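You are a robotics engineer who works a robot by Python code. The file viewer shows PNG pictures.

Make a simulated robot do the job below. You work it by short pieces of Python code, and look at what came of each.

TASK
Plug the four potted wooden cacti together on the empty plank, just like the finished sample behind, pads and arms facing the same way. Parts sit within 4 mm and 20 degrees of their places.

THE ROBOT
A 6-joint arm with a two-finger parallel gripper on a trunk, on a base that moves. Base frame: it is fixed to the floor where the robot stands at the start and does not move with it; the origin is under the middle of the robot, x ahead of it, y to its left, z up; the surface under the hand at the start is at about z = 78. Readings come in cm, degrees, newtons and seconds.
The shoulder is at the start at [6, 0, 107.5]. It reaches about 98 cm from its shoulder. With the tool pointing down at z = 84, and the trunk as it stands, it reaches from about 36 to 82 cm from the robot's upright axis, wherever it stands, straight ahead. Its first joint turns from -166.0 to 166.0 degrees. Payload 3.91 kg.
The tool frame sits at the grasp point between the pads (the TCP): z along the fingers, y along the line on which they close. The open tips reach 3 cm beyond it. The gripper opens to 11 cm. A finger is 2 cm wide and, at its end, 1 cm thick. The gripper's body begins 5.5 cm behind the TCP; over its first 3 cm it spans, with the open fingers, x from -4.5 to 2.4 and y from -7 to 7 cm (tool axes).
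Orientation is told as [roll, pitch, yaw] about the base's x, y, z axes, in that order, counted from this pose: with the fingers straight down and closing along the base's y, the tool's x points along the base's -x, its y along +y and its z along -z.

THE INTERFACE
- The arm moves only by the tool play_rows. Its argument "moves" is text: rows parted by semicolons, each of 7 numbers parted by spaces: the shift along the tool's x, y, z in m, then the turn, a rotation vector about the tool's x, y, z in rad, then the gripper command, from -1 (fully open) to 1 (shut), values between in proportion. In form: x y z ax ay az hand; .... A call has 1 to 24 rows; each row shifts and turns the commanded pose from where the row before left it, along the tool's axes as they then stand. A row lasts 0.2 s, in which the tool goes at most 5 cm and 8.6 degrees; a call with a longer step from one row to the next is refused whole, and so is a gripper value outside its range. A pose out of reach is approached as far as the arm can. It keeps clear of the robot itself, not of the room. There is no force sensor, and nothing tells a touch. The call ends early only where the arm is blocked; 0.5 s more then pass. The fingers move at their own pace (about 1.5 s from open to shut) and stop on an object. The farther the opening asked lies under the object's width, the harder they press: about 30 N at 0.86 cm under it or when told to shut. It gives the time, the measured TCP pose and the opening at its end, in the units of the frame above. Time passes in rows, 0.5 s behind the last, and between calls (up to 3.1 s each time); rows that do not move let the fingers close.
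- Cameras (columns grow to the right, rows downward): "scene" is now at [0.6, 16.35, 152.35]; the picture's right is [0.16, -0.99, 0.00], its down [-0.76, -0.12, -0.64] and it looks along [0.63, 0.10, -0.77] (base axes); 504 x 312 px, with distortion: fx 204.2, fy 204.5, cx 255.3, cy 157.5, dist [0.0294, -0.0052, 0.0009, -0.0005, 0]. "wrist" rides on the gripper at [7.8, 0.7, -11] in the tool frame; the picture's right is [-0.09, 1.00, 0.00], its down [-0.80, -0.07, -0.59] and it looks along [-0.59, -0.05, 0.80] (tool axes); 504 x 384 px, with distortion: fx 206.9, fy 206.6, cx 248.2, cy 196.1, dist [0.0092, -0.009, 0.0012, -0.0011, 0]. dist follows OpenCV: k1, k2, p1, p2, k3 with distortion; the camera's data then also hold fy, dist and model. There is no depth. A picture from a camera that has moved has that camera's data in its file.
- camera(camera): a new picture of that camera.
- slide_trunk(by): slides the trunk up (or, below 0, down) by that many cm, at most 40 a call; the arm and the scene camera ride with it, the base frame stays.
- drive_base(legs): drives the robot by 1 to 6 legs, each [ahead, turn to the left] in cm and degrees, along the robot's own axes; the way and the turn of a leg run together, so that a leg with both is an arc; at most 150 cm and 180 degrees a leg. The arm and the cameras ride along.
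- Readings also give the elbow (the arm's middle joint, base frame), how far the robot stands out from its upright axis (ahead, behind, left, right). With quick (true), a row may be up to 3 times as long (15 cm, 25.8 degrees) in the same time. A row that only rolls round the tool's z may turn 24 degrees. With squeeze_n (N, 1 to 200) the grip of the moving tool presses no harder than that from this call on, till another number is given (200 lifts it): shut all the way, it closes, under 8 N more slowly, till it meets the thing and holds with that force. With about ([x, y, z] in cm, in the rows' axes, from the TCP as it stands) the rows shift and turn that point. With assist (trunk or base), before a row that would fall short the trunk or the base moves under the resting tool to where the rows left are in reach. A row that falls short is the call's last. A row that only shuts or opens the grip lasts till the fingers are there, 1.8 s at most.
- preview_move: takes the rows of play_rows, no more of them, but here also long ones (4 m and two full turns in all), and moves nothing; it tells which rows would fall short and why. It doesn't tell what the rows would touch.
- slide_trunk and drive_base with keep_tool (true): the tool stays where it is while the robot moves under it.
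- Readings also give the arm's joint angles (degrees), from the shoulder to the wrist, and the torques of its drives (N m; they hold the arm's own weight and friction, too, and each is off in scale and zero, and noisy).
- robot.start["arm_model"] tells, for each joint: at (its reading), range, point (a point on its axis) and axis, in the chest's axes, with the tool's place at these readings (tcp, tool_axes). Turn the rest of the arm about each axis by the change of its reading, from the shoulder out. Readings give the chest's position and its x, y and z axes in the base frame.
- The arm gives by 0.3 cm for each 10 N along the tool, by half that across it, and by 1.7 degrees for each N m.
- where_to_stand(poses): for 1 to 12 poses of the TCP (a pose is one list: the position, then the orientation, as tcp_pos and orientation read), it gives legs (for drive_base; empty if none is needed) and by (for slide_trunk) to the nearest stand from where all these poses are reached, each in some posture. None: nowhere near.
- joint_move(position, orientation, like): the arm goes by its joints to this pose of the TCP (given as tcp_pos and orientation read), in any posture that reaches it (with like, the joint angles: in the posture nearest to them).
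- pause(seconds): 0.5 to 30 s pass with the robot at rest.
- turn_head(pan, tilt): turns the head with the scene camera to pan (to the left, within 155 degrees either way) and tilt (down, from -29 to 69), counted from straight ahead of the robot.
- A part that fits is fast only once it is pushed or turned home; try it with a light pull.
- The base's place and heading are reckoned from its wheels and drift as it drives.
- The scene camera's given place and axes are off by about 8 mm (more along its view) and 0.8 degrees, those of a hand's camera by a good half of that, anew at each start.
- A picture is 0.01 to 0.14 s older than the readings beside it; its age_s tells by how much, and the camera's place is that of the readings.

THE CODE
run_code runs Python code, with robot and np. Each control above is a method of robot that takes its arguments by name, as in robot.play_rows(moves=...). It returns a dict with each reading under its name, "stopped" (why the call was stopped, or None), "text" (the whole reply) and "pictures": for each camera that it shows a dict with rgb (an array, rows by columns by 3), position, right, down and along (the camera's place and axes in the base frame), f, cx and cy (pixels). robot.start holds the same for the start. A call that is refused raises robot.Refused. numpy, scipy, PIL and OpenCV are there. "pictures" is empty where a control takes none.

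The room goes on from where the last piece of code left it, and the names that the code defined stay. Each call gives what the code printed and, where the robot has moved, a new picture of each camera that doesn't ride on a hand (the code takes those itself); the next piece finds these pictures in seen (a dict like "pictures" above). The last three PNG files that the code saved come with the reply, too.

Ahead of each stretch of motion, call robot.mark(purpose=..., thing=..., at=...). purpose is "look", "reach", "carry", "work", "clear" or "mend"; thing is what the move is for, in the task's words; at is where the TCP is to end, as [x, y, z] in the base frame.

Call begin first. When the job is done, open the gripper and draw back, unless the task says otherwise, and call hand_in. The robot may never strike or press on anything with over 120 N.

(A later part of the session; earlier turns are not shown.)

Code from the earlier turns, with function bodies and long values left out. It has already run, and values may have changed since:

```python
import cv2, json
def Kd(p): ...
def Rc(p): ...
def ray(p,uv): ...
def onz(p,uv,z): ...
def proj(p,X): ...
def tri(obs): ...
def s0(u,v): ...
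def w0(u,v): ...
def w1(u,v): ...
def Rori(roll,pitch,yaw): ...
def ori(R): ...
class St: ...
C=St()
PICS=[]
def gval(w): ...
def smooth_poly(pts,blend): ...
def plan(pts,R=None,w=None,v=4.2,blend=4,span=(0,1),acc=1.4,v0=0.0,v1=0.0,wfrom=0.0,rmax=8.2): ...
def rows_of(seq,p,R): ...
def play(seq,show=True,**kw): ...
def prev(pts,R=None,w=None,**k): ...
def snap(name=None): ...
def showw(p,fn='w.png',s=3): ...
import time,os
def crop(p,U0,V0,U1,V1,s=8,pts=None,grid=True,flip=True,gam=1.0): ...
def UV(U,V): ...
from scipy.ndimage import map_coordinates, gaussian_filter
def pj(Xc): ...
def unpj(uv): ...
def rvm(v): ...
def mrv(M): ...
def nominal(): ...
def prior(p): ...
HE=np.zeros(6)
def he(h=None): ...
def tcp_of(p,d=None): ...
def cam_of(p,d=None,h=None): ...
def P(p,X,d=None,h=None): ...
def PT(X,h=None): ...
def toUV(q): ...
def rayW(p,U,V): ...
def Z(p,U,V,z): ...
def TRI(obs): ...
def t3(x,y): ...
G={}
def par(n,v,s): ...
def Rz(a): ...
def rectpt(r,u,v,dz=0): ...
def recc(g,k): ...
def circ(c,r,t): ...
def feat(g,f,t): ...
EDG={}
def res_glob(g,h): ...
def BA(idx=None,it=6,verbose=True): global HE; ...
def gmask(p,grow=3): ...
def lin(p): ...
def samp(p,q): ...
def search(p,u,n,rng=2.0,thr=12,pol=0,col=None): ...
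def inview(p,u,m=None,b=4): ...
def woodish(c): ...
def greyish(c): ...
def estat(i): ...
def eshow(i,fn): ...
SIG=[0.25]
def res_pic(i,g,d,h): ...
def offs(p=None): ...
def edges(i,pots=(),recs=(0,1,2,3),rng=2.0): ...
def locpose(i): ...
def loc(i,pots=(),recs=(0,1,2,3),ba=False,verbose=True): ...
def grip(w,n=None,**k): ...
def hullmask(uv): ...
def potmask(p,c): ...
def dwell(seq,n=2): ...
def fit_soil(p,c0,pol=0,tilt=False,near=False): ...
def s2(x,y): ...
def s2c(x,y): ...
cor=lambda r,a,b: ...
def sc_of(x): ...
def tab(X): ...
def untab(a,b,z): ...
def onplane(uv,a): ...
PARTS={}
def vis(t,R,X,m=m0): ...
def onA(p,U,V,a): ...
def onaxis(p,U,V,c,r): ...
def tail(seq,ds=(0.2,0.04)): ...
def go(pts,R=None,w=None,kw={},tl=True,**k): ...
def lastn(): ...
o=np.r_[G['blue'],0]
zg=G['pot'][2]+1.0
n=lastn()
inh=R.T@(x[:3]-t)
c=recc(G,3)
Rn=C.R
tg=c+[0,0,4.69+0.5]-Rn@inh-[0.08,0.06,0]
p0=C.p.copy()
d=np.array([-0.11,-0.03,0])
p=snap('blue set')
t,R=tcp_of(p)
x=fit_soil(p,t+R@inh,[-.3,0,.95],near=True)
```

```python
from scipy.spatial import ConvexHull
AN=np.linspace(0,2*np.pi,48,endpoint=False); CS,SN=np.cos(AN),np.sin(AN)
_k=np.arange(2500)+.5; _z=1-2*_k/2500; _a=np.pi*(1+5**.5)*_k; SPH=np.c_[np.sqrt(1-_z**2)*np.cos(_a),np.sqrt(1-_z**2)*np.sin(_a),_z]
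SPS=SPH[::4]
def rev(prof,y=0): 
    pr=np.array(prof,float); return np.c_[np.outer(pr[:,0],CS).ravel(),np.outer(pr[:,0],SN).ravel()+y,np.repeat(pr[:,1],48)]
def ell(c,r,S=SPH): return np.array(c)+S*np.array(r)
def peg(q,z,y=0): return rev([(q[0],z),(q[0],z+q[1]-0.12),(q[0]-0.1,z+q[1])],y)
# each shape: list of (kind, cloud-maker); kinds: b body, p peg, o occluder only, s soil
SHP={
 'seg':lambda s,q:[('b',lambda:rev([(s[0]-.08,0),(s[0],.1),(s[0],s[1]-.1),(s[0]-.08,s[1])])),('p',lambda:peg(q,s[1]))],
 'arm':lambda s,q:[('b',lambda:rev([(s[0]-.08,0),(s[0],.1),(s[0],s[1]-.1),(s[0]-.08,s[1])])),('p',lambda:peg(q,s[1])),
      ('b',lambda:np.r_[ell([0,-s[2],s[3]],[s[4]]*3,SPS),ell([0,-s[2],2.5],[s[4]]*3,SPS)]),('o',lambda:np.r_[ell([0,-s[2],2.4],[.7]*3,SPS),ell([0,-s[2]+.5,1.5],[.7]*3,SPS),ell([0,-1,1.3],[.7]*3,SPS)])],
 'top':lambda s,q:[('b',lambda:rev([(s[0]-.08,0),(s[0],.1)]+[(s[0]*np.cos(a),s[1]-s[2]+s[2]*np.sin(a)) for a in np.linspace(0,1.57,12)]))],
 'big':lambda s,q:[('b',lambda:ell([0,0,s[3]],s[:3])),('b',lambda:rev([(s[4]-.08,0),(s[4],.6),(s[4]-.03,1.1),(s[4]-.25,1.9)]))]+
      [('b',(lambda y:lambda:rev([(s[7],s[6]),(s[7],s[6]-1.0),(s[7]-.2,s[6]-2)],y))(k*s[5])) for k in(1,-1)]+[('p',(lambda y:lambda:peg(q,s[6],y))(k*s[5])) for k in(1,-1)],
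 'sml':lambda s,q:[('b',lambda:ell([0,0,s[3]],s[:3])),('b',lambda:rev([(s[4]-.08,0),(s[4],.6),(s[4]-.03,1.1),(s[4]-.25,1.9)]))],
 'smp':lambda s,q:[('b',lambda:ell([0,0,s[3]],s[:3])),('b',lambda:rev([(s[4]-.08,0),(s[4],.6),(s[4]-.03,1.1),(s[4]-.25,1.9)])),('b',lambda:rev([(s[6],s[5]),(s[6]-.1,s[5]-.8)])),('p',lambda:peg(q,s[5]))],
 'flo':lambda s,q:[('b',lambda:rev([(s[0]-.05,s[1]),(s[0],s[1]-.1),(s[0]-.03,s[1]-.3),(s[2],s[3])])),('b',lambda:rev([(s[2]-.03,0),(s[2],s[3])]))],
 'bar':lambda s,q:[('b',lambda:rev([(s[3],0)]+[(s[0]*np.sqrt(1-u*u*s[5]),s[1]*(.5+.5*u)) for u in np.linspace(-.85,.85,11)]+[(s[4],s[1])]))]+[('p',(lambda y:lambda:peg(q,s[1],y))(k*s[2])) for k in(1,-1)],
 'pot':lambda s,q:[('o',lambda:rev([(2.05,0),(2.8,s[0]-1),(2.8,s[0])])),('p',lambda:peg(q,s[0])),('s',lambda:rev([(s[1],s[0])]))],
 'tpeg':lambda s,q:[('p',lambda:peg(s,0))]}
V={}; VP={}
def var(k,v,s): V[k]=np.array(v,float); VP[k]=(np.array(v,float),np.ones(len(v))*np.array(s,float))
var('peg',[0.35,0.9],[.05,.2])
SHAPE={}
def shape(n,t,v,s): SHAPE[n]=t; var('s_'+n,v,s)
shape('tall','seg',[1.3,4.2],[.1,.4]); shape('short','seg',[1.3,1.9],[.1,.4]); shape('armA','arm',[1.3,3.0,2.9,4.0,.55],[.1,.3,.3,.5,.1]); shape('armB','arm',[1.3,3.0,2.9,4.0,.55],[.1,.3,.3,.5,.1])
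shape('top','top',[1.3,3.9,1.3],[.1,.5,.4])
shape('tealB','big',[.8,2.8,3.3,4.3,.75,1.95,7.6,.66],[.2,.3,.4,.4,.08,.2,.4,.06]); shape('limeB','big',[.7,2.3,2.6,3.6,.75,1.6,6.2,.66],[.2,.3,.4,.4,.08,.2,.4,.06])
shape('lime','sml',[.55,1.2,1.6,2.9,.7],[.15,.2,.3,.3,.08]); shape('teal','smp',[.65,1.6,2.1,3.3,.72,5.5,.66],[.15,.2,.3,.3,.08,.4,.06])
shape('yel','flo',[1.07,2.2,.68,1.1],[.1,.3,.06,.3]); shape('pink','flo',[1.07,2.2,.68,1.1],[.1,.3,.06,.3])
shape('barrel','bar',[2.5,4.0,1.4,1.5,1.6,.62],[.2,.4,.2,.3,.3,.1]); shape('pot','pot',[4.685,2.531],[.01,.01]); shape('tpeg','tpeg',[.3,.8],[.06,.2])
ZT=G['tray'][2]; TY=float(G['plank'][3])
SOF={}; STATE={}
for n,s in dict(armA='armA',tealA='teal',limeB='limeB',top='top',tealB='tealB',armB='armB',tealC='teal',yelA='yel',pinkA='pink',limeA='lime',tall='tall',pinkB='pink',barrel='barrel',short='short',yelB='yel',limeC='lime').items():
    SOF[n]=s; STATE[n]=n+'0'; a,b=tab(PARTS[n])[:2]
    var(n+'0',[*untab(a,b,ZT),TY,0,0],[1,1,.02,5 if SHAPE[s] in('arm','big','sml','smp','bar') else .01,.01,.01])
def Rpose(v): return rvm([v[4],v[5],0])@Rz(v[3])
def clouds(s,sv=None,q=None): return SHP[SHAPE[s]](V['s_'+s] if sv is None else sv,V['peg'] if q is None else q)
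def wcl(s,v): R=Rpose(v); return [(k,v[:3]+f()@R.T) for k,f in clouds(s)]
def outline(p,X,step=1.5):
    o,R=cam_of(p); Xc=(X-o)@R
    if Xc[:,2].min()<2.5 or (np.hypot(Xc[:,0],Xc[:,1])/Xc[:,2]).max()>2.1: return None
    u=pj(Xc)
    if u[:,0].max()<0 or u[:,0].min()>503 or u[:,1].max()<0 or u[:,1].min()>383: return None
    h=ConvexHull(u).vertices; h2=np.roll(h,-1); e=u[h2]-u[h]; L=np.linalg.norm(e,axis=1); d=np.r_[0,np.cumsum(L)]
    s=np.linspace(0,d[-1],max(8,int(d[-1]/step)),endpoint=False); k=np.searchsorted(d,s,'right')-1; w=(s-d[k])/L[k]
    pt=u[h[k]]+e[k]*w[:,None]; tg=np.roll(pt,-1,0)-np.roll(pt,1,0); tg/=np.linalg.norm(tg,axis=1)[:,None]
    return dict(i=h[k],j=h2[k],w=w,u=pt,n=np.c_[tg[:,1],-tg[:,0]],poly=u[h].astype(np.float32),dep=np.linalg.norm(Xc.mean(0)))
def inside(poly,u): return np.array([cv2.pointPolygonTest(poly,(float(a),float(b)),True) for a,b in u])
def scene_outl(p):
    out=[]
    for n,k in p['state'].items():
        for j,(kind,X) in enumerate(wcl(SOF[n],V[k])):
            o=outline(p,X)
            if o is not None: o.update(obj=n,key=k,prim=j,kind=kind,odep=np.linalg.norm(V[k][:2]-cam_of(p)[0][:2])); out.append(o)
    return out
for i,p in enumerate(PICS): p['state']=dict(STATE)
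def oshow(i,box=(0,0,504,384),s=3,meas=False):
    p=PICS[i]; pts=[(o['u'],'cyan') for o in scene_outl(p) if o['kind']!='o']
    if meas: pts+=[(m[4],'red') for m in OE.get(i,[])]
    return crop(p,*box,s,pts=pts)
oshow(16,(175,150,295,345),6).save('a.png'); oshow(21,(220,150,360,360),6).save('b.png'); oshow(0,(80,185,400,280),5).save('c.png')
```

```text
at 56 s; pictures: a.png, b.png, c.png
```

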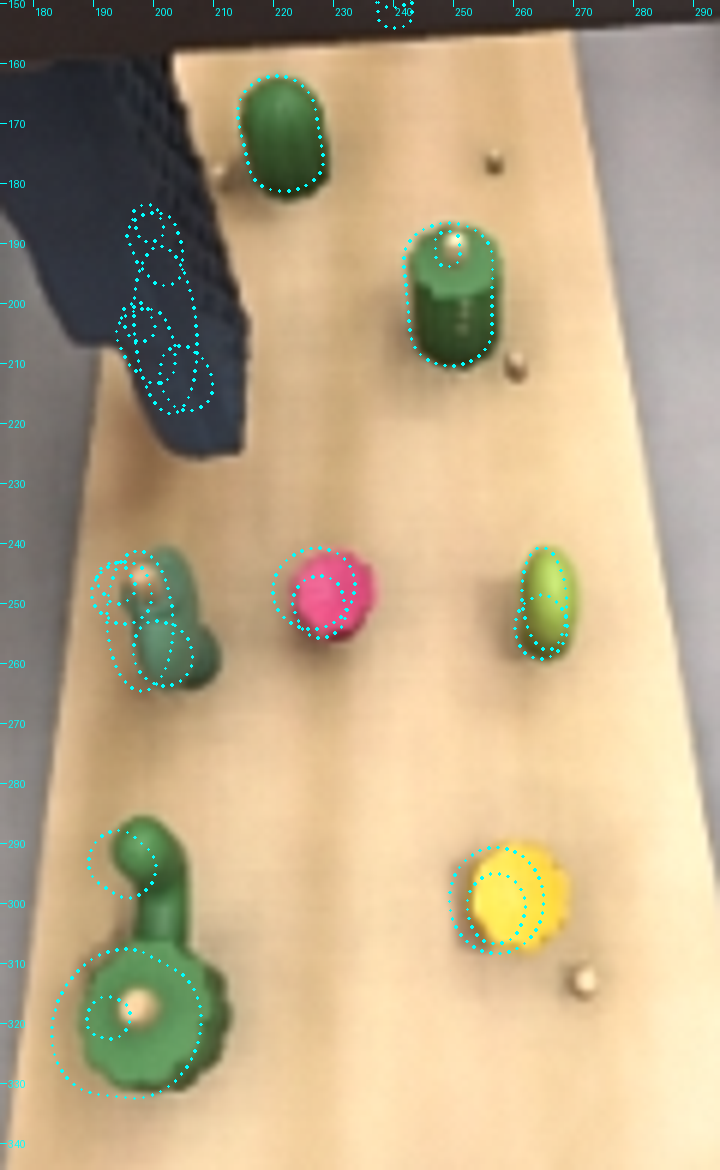

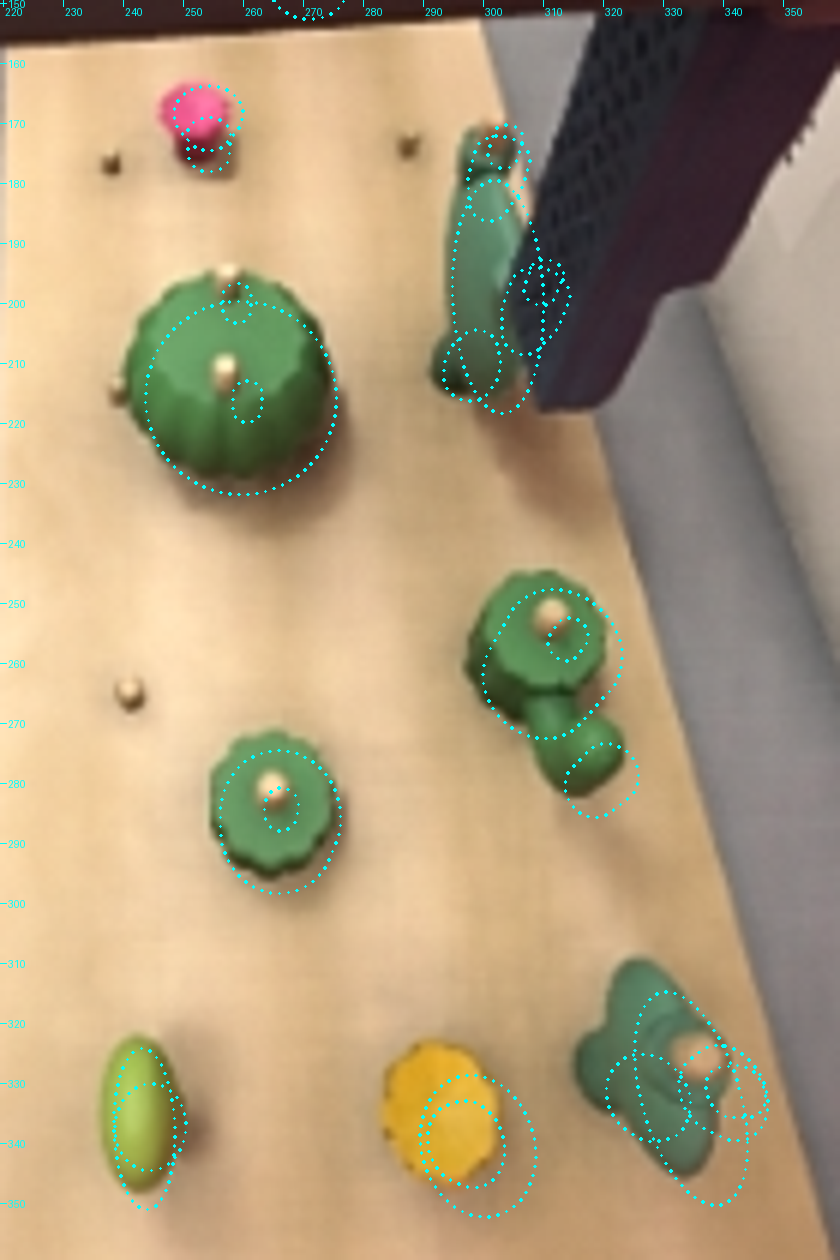

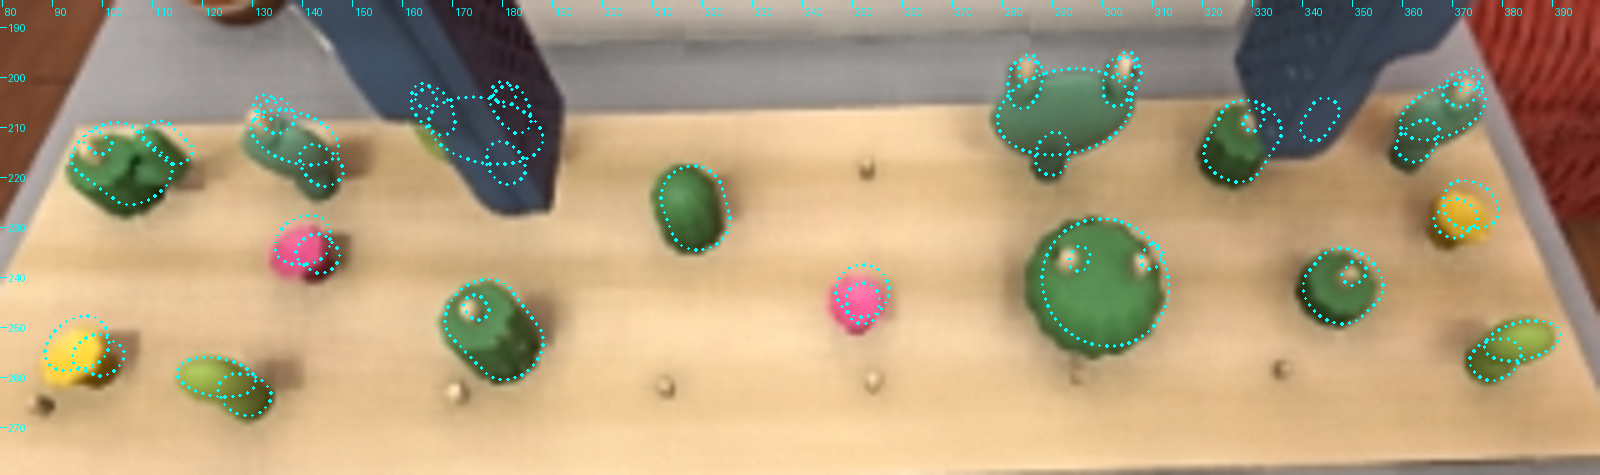

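```python
OE={}
def samp(p,q):
    if 'spl' not in p:
        from scipy.ndimage import spline_filter
        p['spl']=[spline_filter(p['rgb'][...,c].astype(np.float32),3,output=np.float32,mode='nearest') for c in range(3)]
    return np.stack([map_coordinates(a,[q[...,1],q[...,0]],order=3,mode='nearest',prefilter=False) for a in p['spl']],-1)
def greenish(c): return (c[:,1]>0.93*c[:,0])&(c[:,1]>1.03*c[:,2])
def unit(v): v=np.array(v,float); return v/np.linalg.norm(v)
def oedges(i,rng=1.5,only=None,chroma=False,grow=2):
    p=PICS[i]; m=gmask(p,grow); OL=scene_outl(p); out=[] if only is None else [e for e in OE.get(i,[]) if e[7] not in only]
    held=p.get('held'); mb=None
    for o in OL:
        if o['kind']=='o' or (only is not None and o['obj'] not in only): continue
        u,n=o['u'],o['n']; ok=inview(p,u,m,3); s=SOF[o['obj']]
        if ok.sum()<3: continue
        lo,hi=u.min(0)-3,u.max(0)+3
        for q in OL:
            if q is o or (q['poly'].max(0)<lo).any() or (q['poly'].min(0)>hi).any(): continue
            same=q['obj']==o['obj']
            if o['kind'] in'ps':
                if same and not(q['kind']=='p' and q['dep']<o['dep']) and not (SHAPE[s]=='arm' and q['prim']>=2 and q['dep']<o['dep']): continue
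                if not same and q['dep']>o['dep']+0.5: continue
            elif not same and q['dep']>o['dep'] and (SOF[q['obj']]=='pot' or (s in('yel','pink'))!=(SOF[q['obj']] in('yel','pink'))): continue
            ok&=inside(q['poly'],u)<(-0.6 if same else -1.8)
        if o['kind']=='s': ok&=n[:,1]<0.2
        if ok.sum()<3: continue
        idx=np.where(ok)[0]; u,n=u[idx],n[idx]
        if o['kind']=='p': q,ok,ci,co=search(p,u,n,min(rng,2),thr=14,col=unit([-1,-.3,-.3])); ok&=(ci[:,0]>ci[:,1])&(~woodish(co)|(co[:,0]<0.7*ci[:,0]))
        elif o['kind']=='s': q,ok,ci,co=search(p,u,n,min(rng,2),thr=14,col=unit([-.3,0,.95] if o['obj']=='pblue' else [1,.3,0] if o['obj']=='porange' else [1,1,1]))
        elif s=='yel': q,ok,ci,co=search(p,u,n,rng,thr=14,col=unit([-.25,-.2,1]) if chroma else None); ok&=ci[:,2]<0.5*ci[:,0]
        elif s=='pink': q,ok,ci,co=search(p,u,n,rng,thr=14,col=unit([-.2,1,-.1]) if chroma else None); ok&=ci[:,1]<0.62*ci[:,0]
        else:
            q,ok,ci,co=search(p,u,n,rng,thr=14,col=unit([1,-.2,.3]) if chroma else None); ok&=~(greenish(co)&(co[:,1]>co[:,0]+12))&(ci[:,1]>0.85*ci[:,0])
        if ok.sum()>=3: k=idx[ok]; out.append((o['key'],s,o['prim'],(o['i'][k],o['j'][k],o['w'][k]),q[ok],n[ok],o['kind'],o['obj']))
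    OE[i]=out
def oe_res(p,e,d,v,sv,q):
    X=clouds(e[1],sv,q)[e[2]][1](); a,b,w=e[3]; X=X[a]*(1-w[:,None])+X[b]*w[:,None]
    return np.sum((P(p,v[:3]+X@Rpose(v).T,d)-e[4])*e[5],1)
def rob(e,c): return np.sign(e)*np.sqrt(np.log1p((e/c)**2))*c/0.3*min(1,np.sqrt(12/len(e)))
def solve(pics,free,c=0.5,it=3,extra=(),sd=False):
    free=list(free); val=lambda k: PICS[k[1]].setdefault('d',np.zeros(6)) if isinstance(k,tuple) else V[k]
    off=dict(zip(free,np.cumsum([0]+[len(val(k)) for k in free]))); N=sum(len(val(k)) for k in free); F=list(extra); SIG[0]=max(c,0.4)
    for k in free:
        if isinstance(k,tuple): F.append(([k],(lambda i:lambda d:res_pic(i,G,d,HE))(k[1])))
        else: F.append(([k],(lambda k:lambda v:(v-VP[k][0])/VP[k][1])(k)))
    for i in pics:
        for e in OE.get(i,[]):
            ks=[('c',i),e[0],'s_'+e[1],'peg']
            if any(k in off for k in ks[:3]) or ('peg' in off and e[6]=='p'): F.append((ks,(lambda p,e:lambda d,v,sv,q:rob(oe_res(p,e,d,v,sv,q),c))(PICS[i],e)))
    for _ in range(it):
        H=np.zeros((N,N)); b=np.zeros(N)
        for ks,fn in F:
            a=[val(k) for k in ks]; r=fn(*a); J=[]; cols=[]
            for m,k in enumerate(ks):
                if k not in off: continue
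                for j in range(len(a[m])):
                    if not isinstance(k,tuple) and VP[k][1][j]<=0.0101 and len(ks)>1: continue
                    aa=list(a); aa[m]=a[m].copy(); aa[m][j]+=1e-4; J.append((fn(*aa)-r)/1e-4); cols.append(off[k]+j)
            if cols: J=np.array(J); H[np.ix_(cols,cols)]+=J@J.T; b[cols]+=J@r
        dx=-np.linalg.solve(H,b)
        for k in free: val(k)[:]+=dx[off[k]:off[k]+len(val(k))]
    if sd: s=np.sqrt(np.diag(np.linalg.inv(H))); return {k:s[off[k]:off[k]+len(val(k))] for k in free}
t0=time.time()
PK=[n+'0' for n in SOF]; SK=['s_'+s for s in set(SOF.values())]
for n in SOF: V[n+'0'][:2]+=np.array([-0.35,0.15])
for rg,c,fr in((4,2,PK),(3,1.5,PK),(2.5,1,PK+SK)):
    for i in(0,16,21): oedges(i,rg,chroma=True)
    solve((0,16,21),fr,c,2)
print(time.time()-t0)
for n in SOF: print(n,tab(V[n+'0'][:3]),V[n+'0'][3]-TY)
for s in sorted(SK): print(s,V[s])
oshow(1,(0,130,250,310),6,1).save('a.png'); oshow(22,(0,80,180,270),6,1).save('b.png'); oshow(6,(300,105,504,235),7,1).save('c.png')
```

```text
0.7857131958007812
armA [24.004 28.704 78.664] -0.21657559669653548
tealA [23.992 20.499 78.643] -0.5290049222173483
limeB [24.566 12.17  78.652] 0.0
top [21.567  3.595 78.65 ] 0.0
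tealB [ 23.964 -12.323  78.651] -0.6316643154397088
armB [ 23.969 -20.515  78.665] 0.24530386849375585
tealC [ 23.987 -28.693  78.662] 0.027233869463340277
yelA [15.918 27.014 78.663] 0.0
pinkA [20.082 19.575 78.645] 0.0
limeA [14.487 20.502 78.64 ] 0.7834605439670144
tall [16.203 10.761 78.659] 0.0
pinkB [17.238 -3.536 78.663] 0.0
barrel [ 17.45  -13.047  78.663] -8.204945732042951
short [ 17.54  -23.327  78.663] 0.0
yelB [ 20.194 -29.096  78.648] 0.0
limeC [ 14.489 -28.695  78.661] -1.1962325056947565
s_armA [1.356 3.073 2.907 4.322 0.604]
s_armB [1.319 3.236 2.853 4.341 0.619]
s_barrel [2.706 4.264 1.377 1.5   1.6   0.558]
s_lime [0.744 1.167 1.626 2.964 0.771]
s_limeB [0.7  2.3  2.6  3.6  0.75 1.6  6.2  0.66]
s_pink [1.111 2.007 0.686 1.146]
s_short [1.353 1.891]
s_tall [1.338 4.259]
s_teal [0.715 1.655 2.162 3.503 0.786 5.64  0.655]
s_tealB [0.675 2.851 3.402 4.722 0.743 1.898 7.929 0.659]
s_top [1.36  4.163 1.339]
s_yel [1.148 1.89  0.659 1.086]
at 56 s; pictures: a.png, b.png, c.png
```

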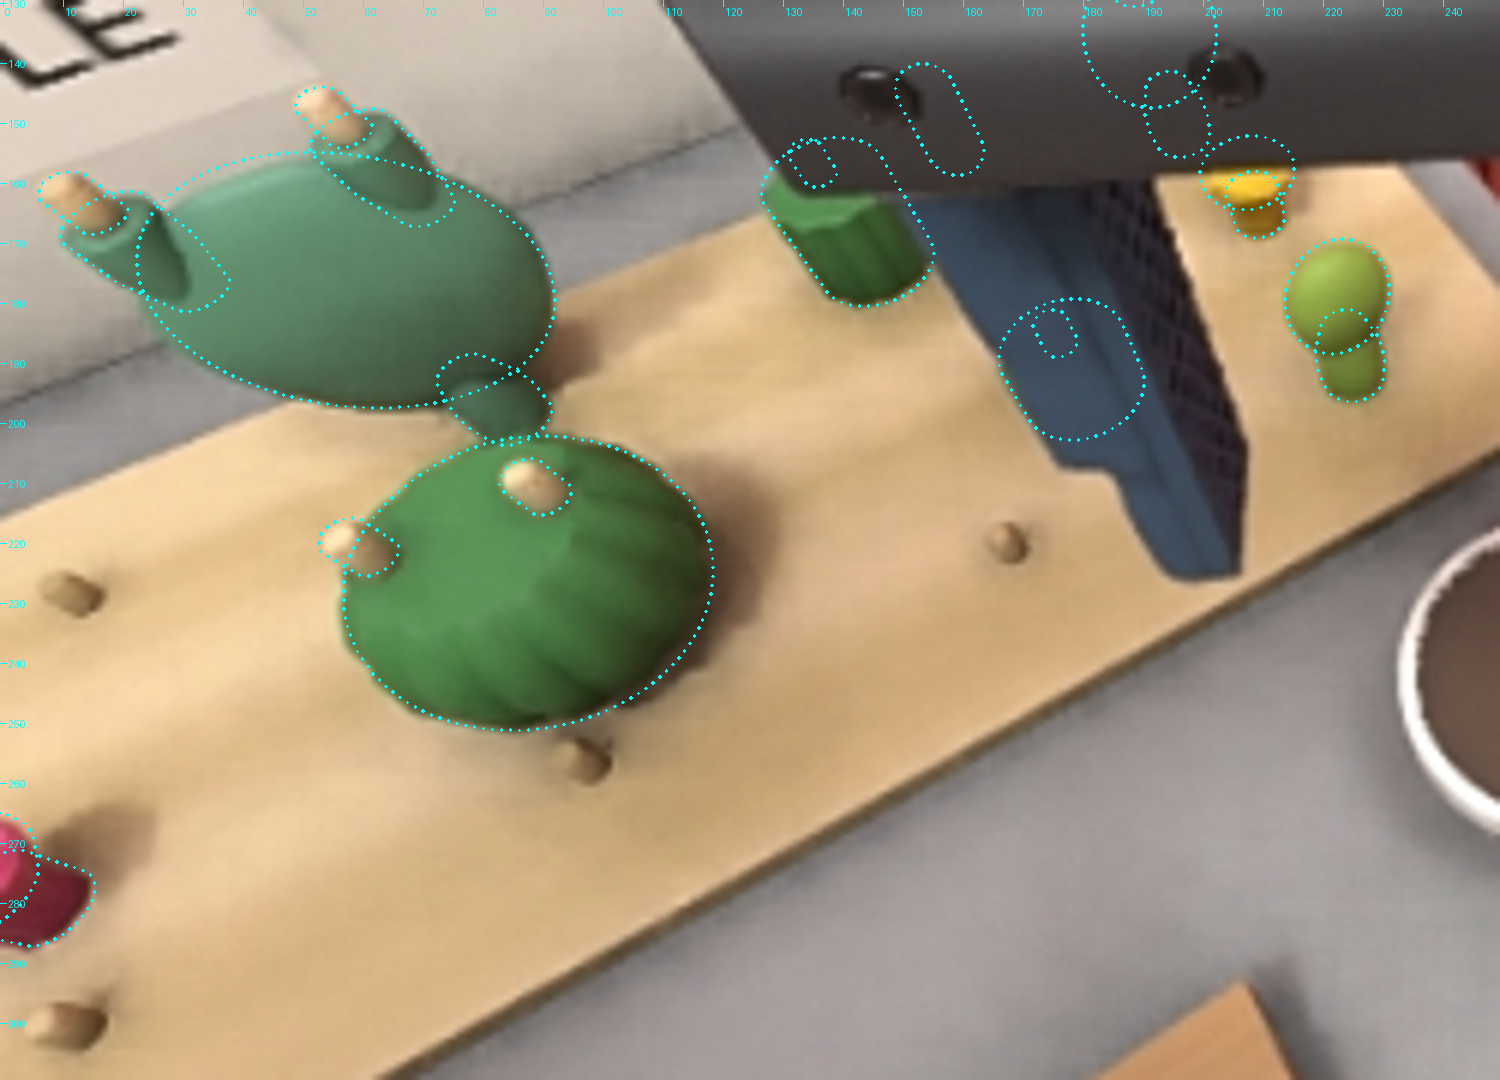

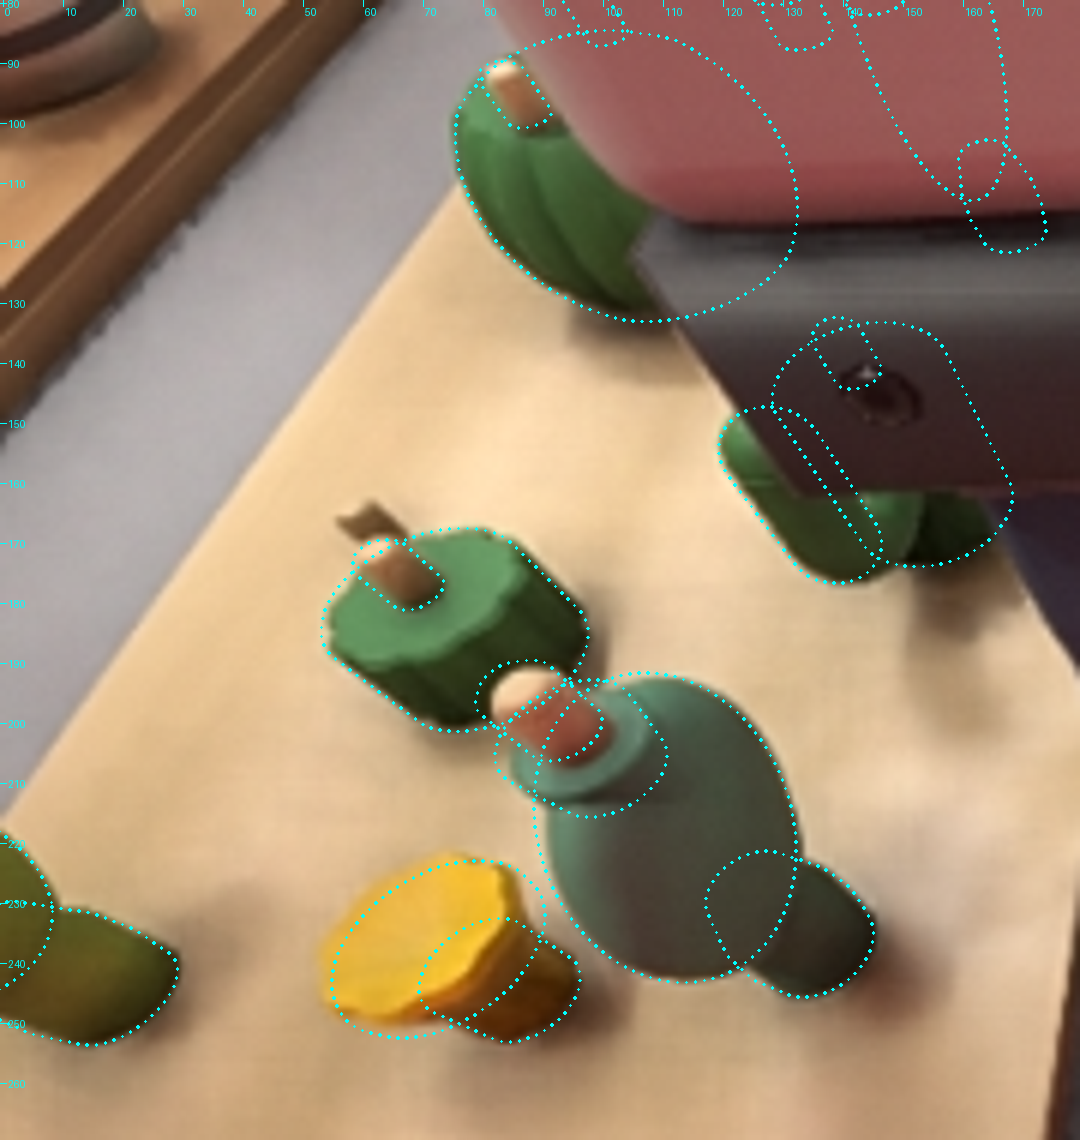

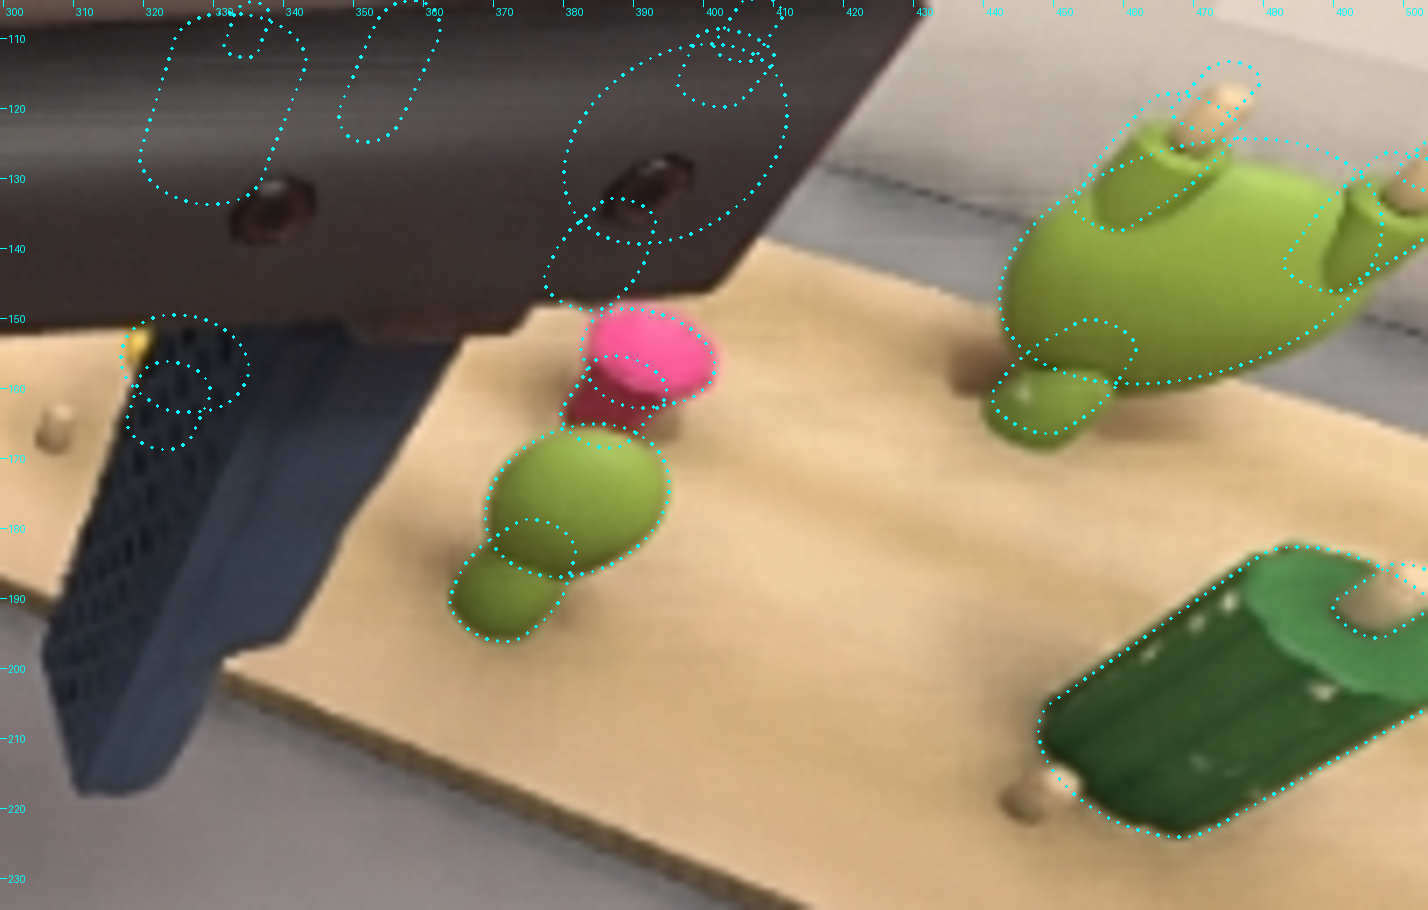

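```python
V['limeB0'][:2]=untab(24.0,12.3,0)[:2]; V['s_yel'][:]=[1.07,2.1,.66,1.1]
ZP=G['plank'][2]-0.65
for n,k,first,o in(('pwhite',2,6,(.1,.12)),('pgrey',0,16,(-.08,0)),('porange',1,21,(.08,-.08)),('pblue',3,26,(-.05,-.03))):
    SOF[n]='pot'; var(n+'1',[*(recc(G,k)[:2]+o),ZP,0,0,0],[.15,.15,.04,.01,.01,.01]); STATE[n]=n+'1'
    for p in PICS[first:]: p['state'][n]=n+'1'
USE=[0,1,2,4,5,6,9,11,15,16,17,19,20,21,22,24,25]
for i in USE:
    p=PICS[i]
    if i not in EDG: print('no edges',i)
PK2=PK+['pwhite1','pgrey1','porange1']; CK=[('c',i) for i in USE]
for rg,c,ch,fr in((2.5,1,True,PK2+SK),(2,.8,False,PK2+SK+['peg']),(1.5,.5,False,PK2+SK+CK+['peg']),(1.2,.4,False,PK2+SK+CK+['peg'])):
    for i in USE: oedges(i,rg,chroma=ch)
    sd=solve(USE,fr,c,2,sd=True)
for k in PK2: print(k,tab(V[k][:3]),round(V[k][3]-TY,2),sd[k][:4])
for s in sorted(SK)+['peg']: print(s,V[s],sd[s])
for i in USE: print(i,PICS[i]['d'],*offs(PICS[i]))
oshow(19,(70,150,440,270),4,1).save('a.png'); oshow(22,(0,80,180,270),6,1).save('b.png'); oshow(6,(300,105,504,235),7,1).save('c.png')
```

```text
armA0 [23.996 28.719 78.674] 0.14 [0.01  0.008 0.011 0.263]
tealA0 [24.007 20.511 78.638] -0.3 [0.011 0.009 0.011 0.667]
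limeB0 [24.007 12.296 78.651] -1.33 [0.04  0.025 0.02  0.919]
top0 [21.587  3.595 78.65 ] 0.0 [0.021 0.023 0.019 0.01 ]
tealB0 [ 23.979 -12.327  78.657] -0.14 [0.012 0.007 0.012 0.275]
armB0 [ 23.996 -20.467  78.661] 0.87 [0.017 0.014 0.018 2.632]
tealC0 [ 23.994 -28.701  78.658] -0.16 [0.008 0.007 0.012 0.478]
yelA0 [15.875 27.009 78.678] 0.0 [0.01  0.008 0.009 0.01 ]
pinkA0 [20.063 19.557 78.673] 0.0 [0.013 0.009 0.012 0.01 ]
limeA0 [14.494 20.498 78.649] -0.92 [0.007 0.006 0.009 0.884]
tall0 [16.246 10.778 78.689] 0.0 [0.01  0.01  0.013 0.01 ]
pinkB0 [17.225 -3.507 78.68 ] 0.0 [0.01  0.01  0.011 0.01 ]
barrel0 [ 17.424 -13.034  78.705] -5.66 [0.008 0.007 0.016 0.312]
short0 [ 17.521 -23.305  78.695] 0.0 [0.008 0.008 0.011 0.01 ]
yelB0 [ 20.13  -29.101  78.682] 0.0 [0.009 0.008 0.011 0.01 ]
limeC0 [ 14.493 -28.709  78.657] -0.7 [0.008 0.009 0.01  1.085]
pwhite1 [ 0.115 -4.867 78.823] 5.44 [0.007 0.012 0.012 0.01 ]
pgrey1 [-0.097 15.002 78.821] 5.44 [0.008 0.01  0.013 0.01 ]
porange1 [ 0.082  4.932 78.822] 5.44 [0.068 0.097 0.027 0.01 ]
s_armA [1.338 3.039 2.92  4.414 0.601] [0.008 0.021 0.012 0.02  0.006]
s_armB [1.321 3.037 2.867 4.157 0.629] [0.013 0.03  0.087 0.405 0.042]
s_barrel [2.735 4.244 1.379 1.5   1.652 0.624] [0.007 0.019 0.007 0.3   0.025 0.014]
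s_lime [0.746 1.179 1.543 2.931 0.774] [0.01  0.007 0.016 0.012 0.004]
s_limeB [0.745 2.322 2.581 3.776 0.785 1.545 6.128 0.612] [0.149 0.019 0.055 0.042 0.012 0.016 0.02  0.015]
s_pink [1.093 2.059 0.689 0.972] [0.007 0.012 0.006 0.054]
s_short [1.357 1.953] [0.006 0.015]
s_tall [1.356 4.273] [0.008 0.021]
s_teal [0.723 1.673 2.1   3.446 0.78  5.578 0.645] [0.017 0.01  0.027 0.017 0.005 0.013 0.008]
s_tealB [0.662 2.891 3.662 4.829 0.764 1.923 7.957 0.64 ] [0.034 0.01  0.036 0.031 0.006 0.012 0.018 0.011]
s_top [1.364 4.156 1.339] [0.017 0.206 0.321]
s_yel [1.089 2.084 0.689 0.918] [0.005 0.011 0.005 0.04 ]
peg [0.314 0.827] [0.003 0.008]
0 [ 0.062  0.039 -0.034 -0.006 -0.068 -0.056] [0.053 0.089 0.007] [-0.139 -0.053  0.028]
1 [ 0.027 -0.023  0.07  -0.025  0.088 -0.029] [ 0.157  0.059 -0.051] [-0.306  0.151  0.168]
2 [ 0.021  0.062  0.045 -0.046  0.037 -0.02 ] [ 0.14  -0.181 -0.033] [-0.334  0.16   0.187]
4 [ 0.04   0.046  0.039  0.025 -0.037  0.024] [ 0.019 -0.256 -0.017] [ 0.123  0.181 -0.216]
5 [-0.086 -0.025 -0.039  0.063  0.082  0.029] [ 0.133 -0.127  0.18 ] [-0.161  0.085 -0.267]
6 [-0.007 -0.009  0.03   0.045  0.02   0.063] [-0.102 -0.102 -0.284] [-0.093 -0.213 -0.116]
9 [ 0.001 -0.029 -0.056  0.027  0.041  0.026] [ 0.011  0.046 -0.222] [-0.096 -0.19  -0.1  ]
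11 [-0.014 -0.02  -0.004  0.029 -0.012  0.047] [ 0.222  0.156 -0.156] [-0.332  0.026  0.053]
15 [ 0.007  0.052 -0.006  0.005 -0.009 -0.038] [ 0.049  0.046 -0.044] [-0.332 -0.031  0.068]
16 [ 0.113 -0.054  0.095 -0.082  0.     0.04 ] [0.076 0.168 0.068] [-0.084  0.147  0.054]
17 [-0.036 -0.017 -0.001  0.005  0.014  0.005] [-0.01   0.025 -0.292] [-0.107 -0.034  0.119]
19 [-0.021 -0.02  -0.004  0.028  0.049  0.036] [ 0.051  0.057 -0.022] [-0.267  0.145  0.316]
20 [-0.043  0.024 -0.096 -0.045 -0.016  0.058] [ 0.126 -0.016  0.118] [-0.161  0.098  0.277]
21 [ 0.008 -0.063  0.03   0.083 -0.054  0.015] [0.099 0.188 0.125] [-0.318  0.192  0.124]
22 [ 0.054  0.003  0.072 -0.032  0.012  0.062] [ 0.074  0.066 -0.011] [-0.243 -0.01   0.112]
24 [-0.038 -0.087  0.048  0.048  0.067  0.031] [0.179 0.081 0.031] [-0.151  0.021  0.083]
25 [-0.084 -0.025 -0.031  0.062  0.056  0.079] [0.133 0.029 0.192] [-0.132  0.028  0.096]
at 56 s; pictures: a.png, b.png, c.png
```

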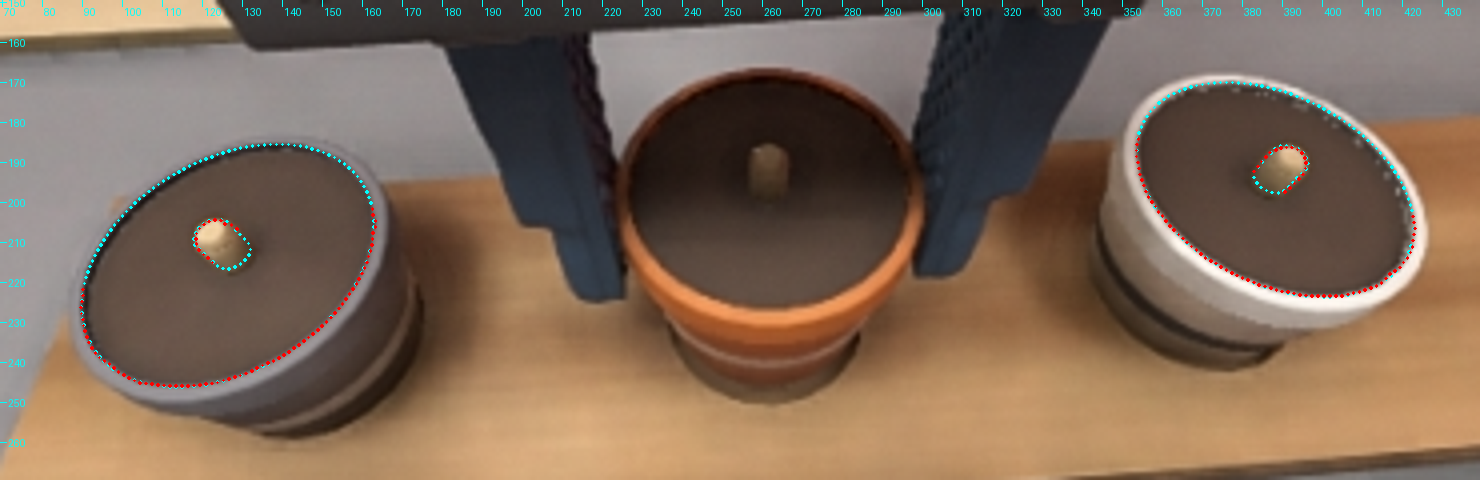

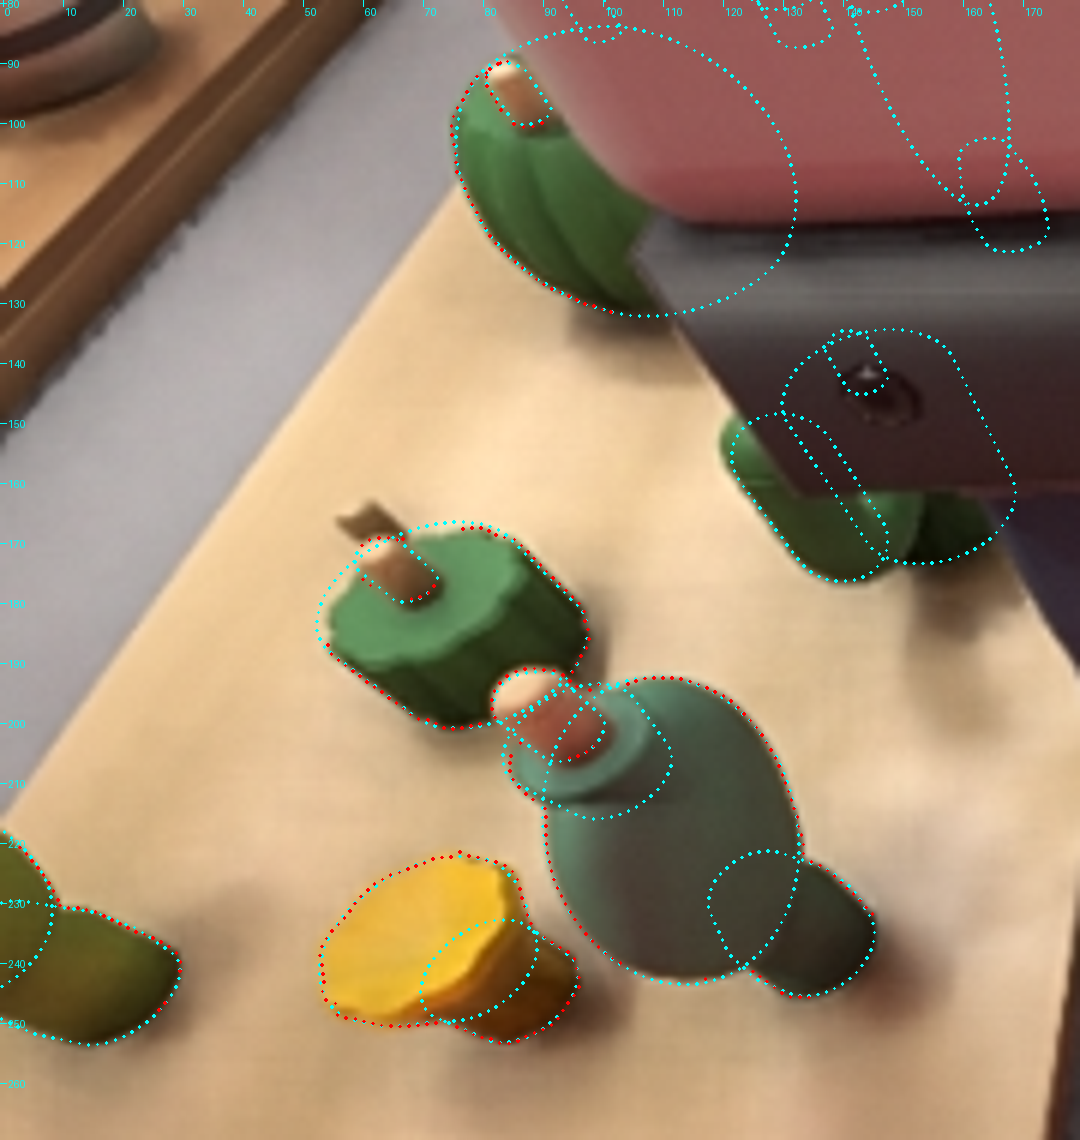

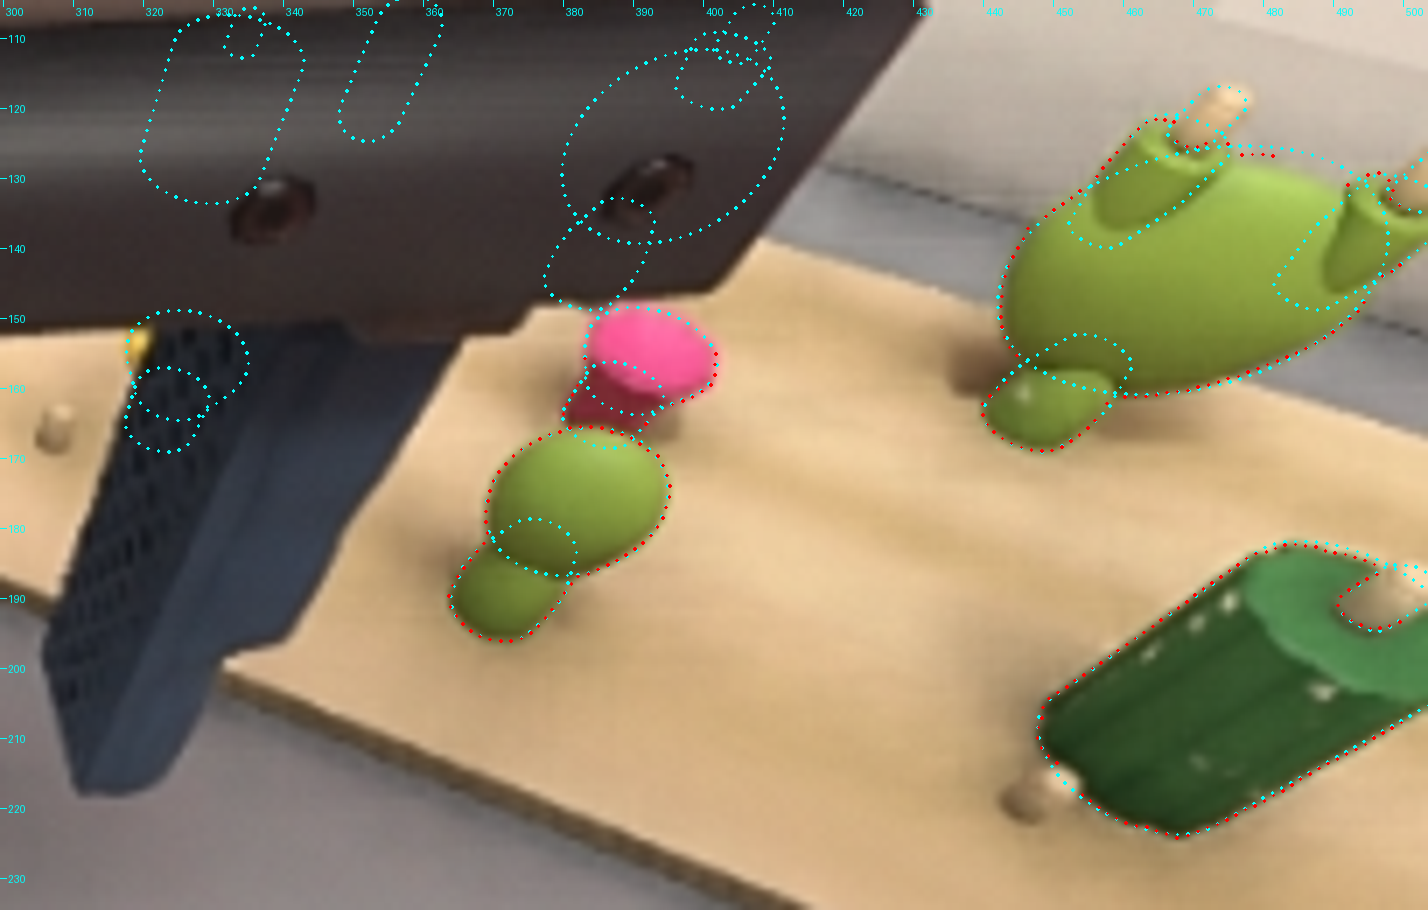

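```python
V['s_armB'][:]=V['s_armA']; V['s_limeB'][2]=2.45; V['s_limeB'][3]=3.65
for k in PK+SK+['peg']: VP[k]=(V[k].copy(),VP[k][1])
HELD=St(); HELD.n=None
def pose_from(t,R):
    yaw=np.degrees(np.arctan2(R[1,0],R[0,0])); tl=mrv(R@Rz(yaw).T); return np.r_[t,yaw,tl[:2]]
def held_world(p): t,R=tcp_of(p); return pose_from(t+R@HELD.t,R@HELD.R)
def set_held(p,v): t,R=tcp_of(p); HELD.t=R.T@(v[:3]-t); HELD.R=R.T@Rpose(v)
def rect_edges(i,rg):
    p=PICS[i]; m=np.zeros((384,504),np.uint8)
    for o in scene_outl(p): m|=hullmask(o['poly'])
    p['xm']=m; edges(i,(),(),rg); del p['xm']
def look(name,free=(),sig=(.15,.15,.06,3,3,.6),upd=True,quiet=False,p=None):
    if p is None: p=snap(name); i=lastn(); p['state']=dict(STATE)
    else: i=[k for k,q in enumerate(PICS) if q is p][0]
    hk=None
    if HELD.n:
        hk='%s_h%d'%(HELD.n,i); sg=list(sig)
        if SHAPE[SOF[HELD.n]] in('seg','top','flo'): sg[3]=.01
        var(hk,held_world(p),sg); p['state'][HELD.n]=hk
    stat=[n for n in p['state'] if n!=HELD.n]; fk=[STATE[n] for n in free]
    for rg,c in((3.5,1.5),(2,.8),(1.3,.4)):
        rect_edges(i,rg); oedges(i,rg,only=stat); sd=solve([i],[('c',i)]+(fk if c<1 else []),c,2,sd=True)
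        if hk: var(hk,held_world(p),sg)
    out='real-cmd %s %s sd %s'%(*offs(p),sd[('c',i)][:3])
    for n,k in zip(free,fk): out+='\n  %s tab %s yaw %.1f tilt %s sd %s'%(n,tab(V[k][:3]),V[k][3]-TY,V[k][4:],sd[k][:3])
    if hk:
        v0=V[hk].copy()
        for rg,c in((3,1.2),(2,.7),(1.3,.4)): oedges(i,rg,only=[HELD.n],grow=1); sd=solve([i],[hk],c,2,sd=True)
        e=np.concatenate([oe_res(p,e,p['d'],V[hk],None,None) for e in OE[i] if e[0]==hk] or [[9]])
        out+='\n  held %s tab %s yaw %.1f tilt %s | change %s sd %s n %d mad %.2f'%(HELD.n,tab(V[hk][:3]),V[hk][3]-TY,V[hk][4:],V[hk]-v0,sd[hk],len(e),np.median(np.abs(e)))
        if upd: set_held(p,V[hk])
        p['hk']=hk
    if not quiet: print(out)
    return p
def view(i=None,box=(170,130,350,300),s=8,fn='a.png'): oshow(lastn() if i is None else i,box,s,1).save(fn)
YAW={1:TY+90,-1:TY-90}
def gpt(n,h): v=V[STATE[n]]; return v[:3]+[0,0,h]
robot.mark(purpose='clear',thing='blue pot',at=list(C.p+[0,0,6]))
grip(7.2)
g=gpt('tealB',5.8)
robot.mark(purpose='reach',thing='big teal pad',at=list(g))
go([np.r_[C.p[:2],93.5],np.r_[g[:2],94]-[.1,.08,0],g+[-.1,-.08,3]],Rori(0,0,YAW[1]),3.2,blend=[5,2.5],wfrom=0.2)
p=look('over tealB',free=['pblue']); view(); showw(p)
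t,R=tcp_of(p); print('part in tool',R.T@(g-t))
```

```text
t 57.0 cmd [52.583  5.775 84.47 ] [ 0.   0.  84.5] | err [ 0.047 -0.065  0.04 ] [-0.1  0.2 -0. ] open 7.16 tq [0.18, -10.79, 0.16, -1.84, -0.02, -0.08, 0.08] chz 107.54
t 60.1 cmd [76.717  5.983 87.457] [ 0.   0.  84.6] | err [ 0.193  0.107 -0.037] [ 0.1  0.  -0.1] open 3.19 tq [-0.01, -16.09, 0.53, -4.75, -0.05, 0.01, 0.07] chz 107.54
pic 26 over tealB
real-cmd [ 0.121  0.123 -0.018] [-0.035  0.179 -0.018] sd [0.005 0.006 0.011]
  pblue tab [ -0.047 -15.04   78.834] yaw 5.4 tilt [0. 0.] sd [0.15 0.15 0.04]
part in tool [0.042 0.007 2.982]
at 60 s; pictures: scene, a.png, w.png
```

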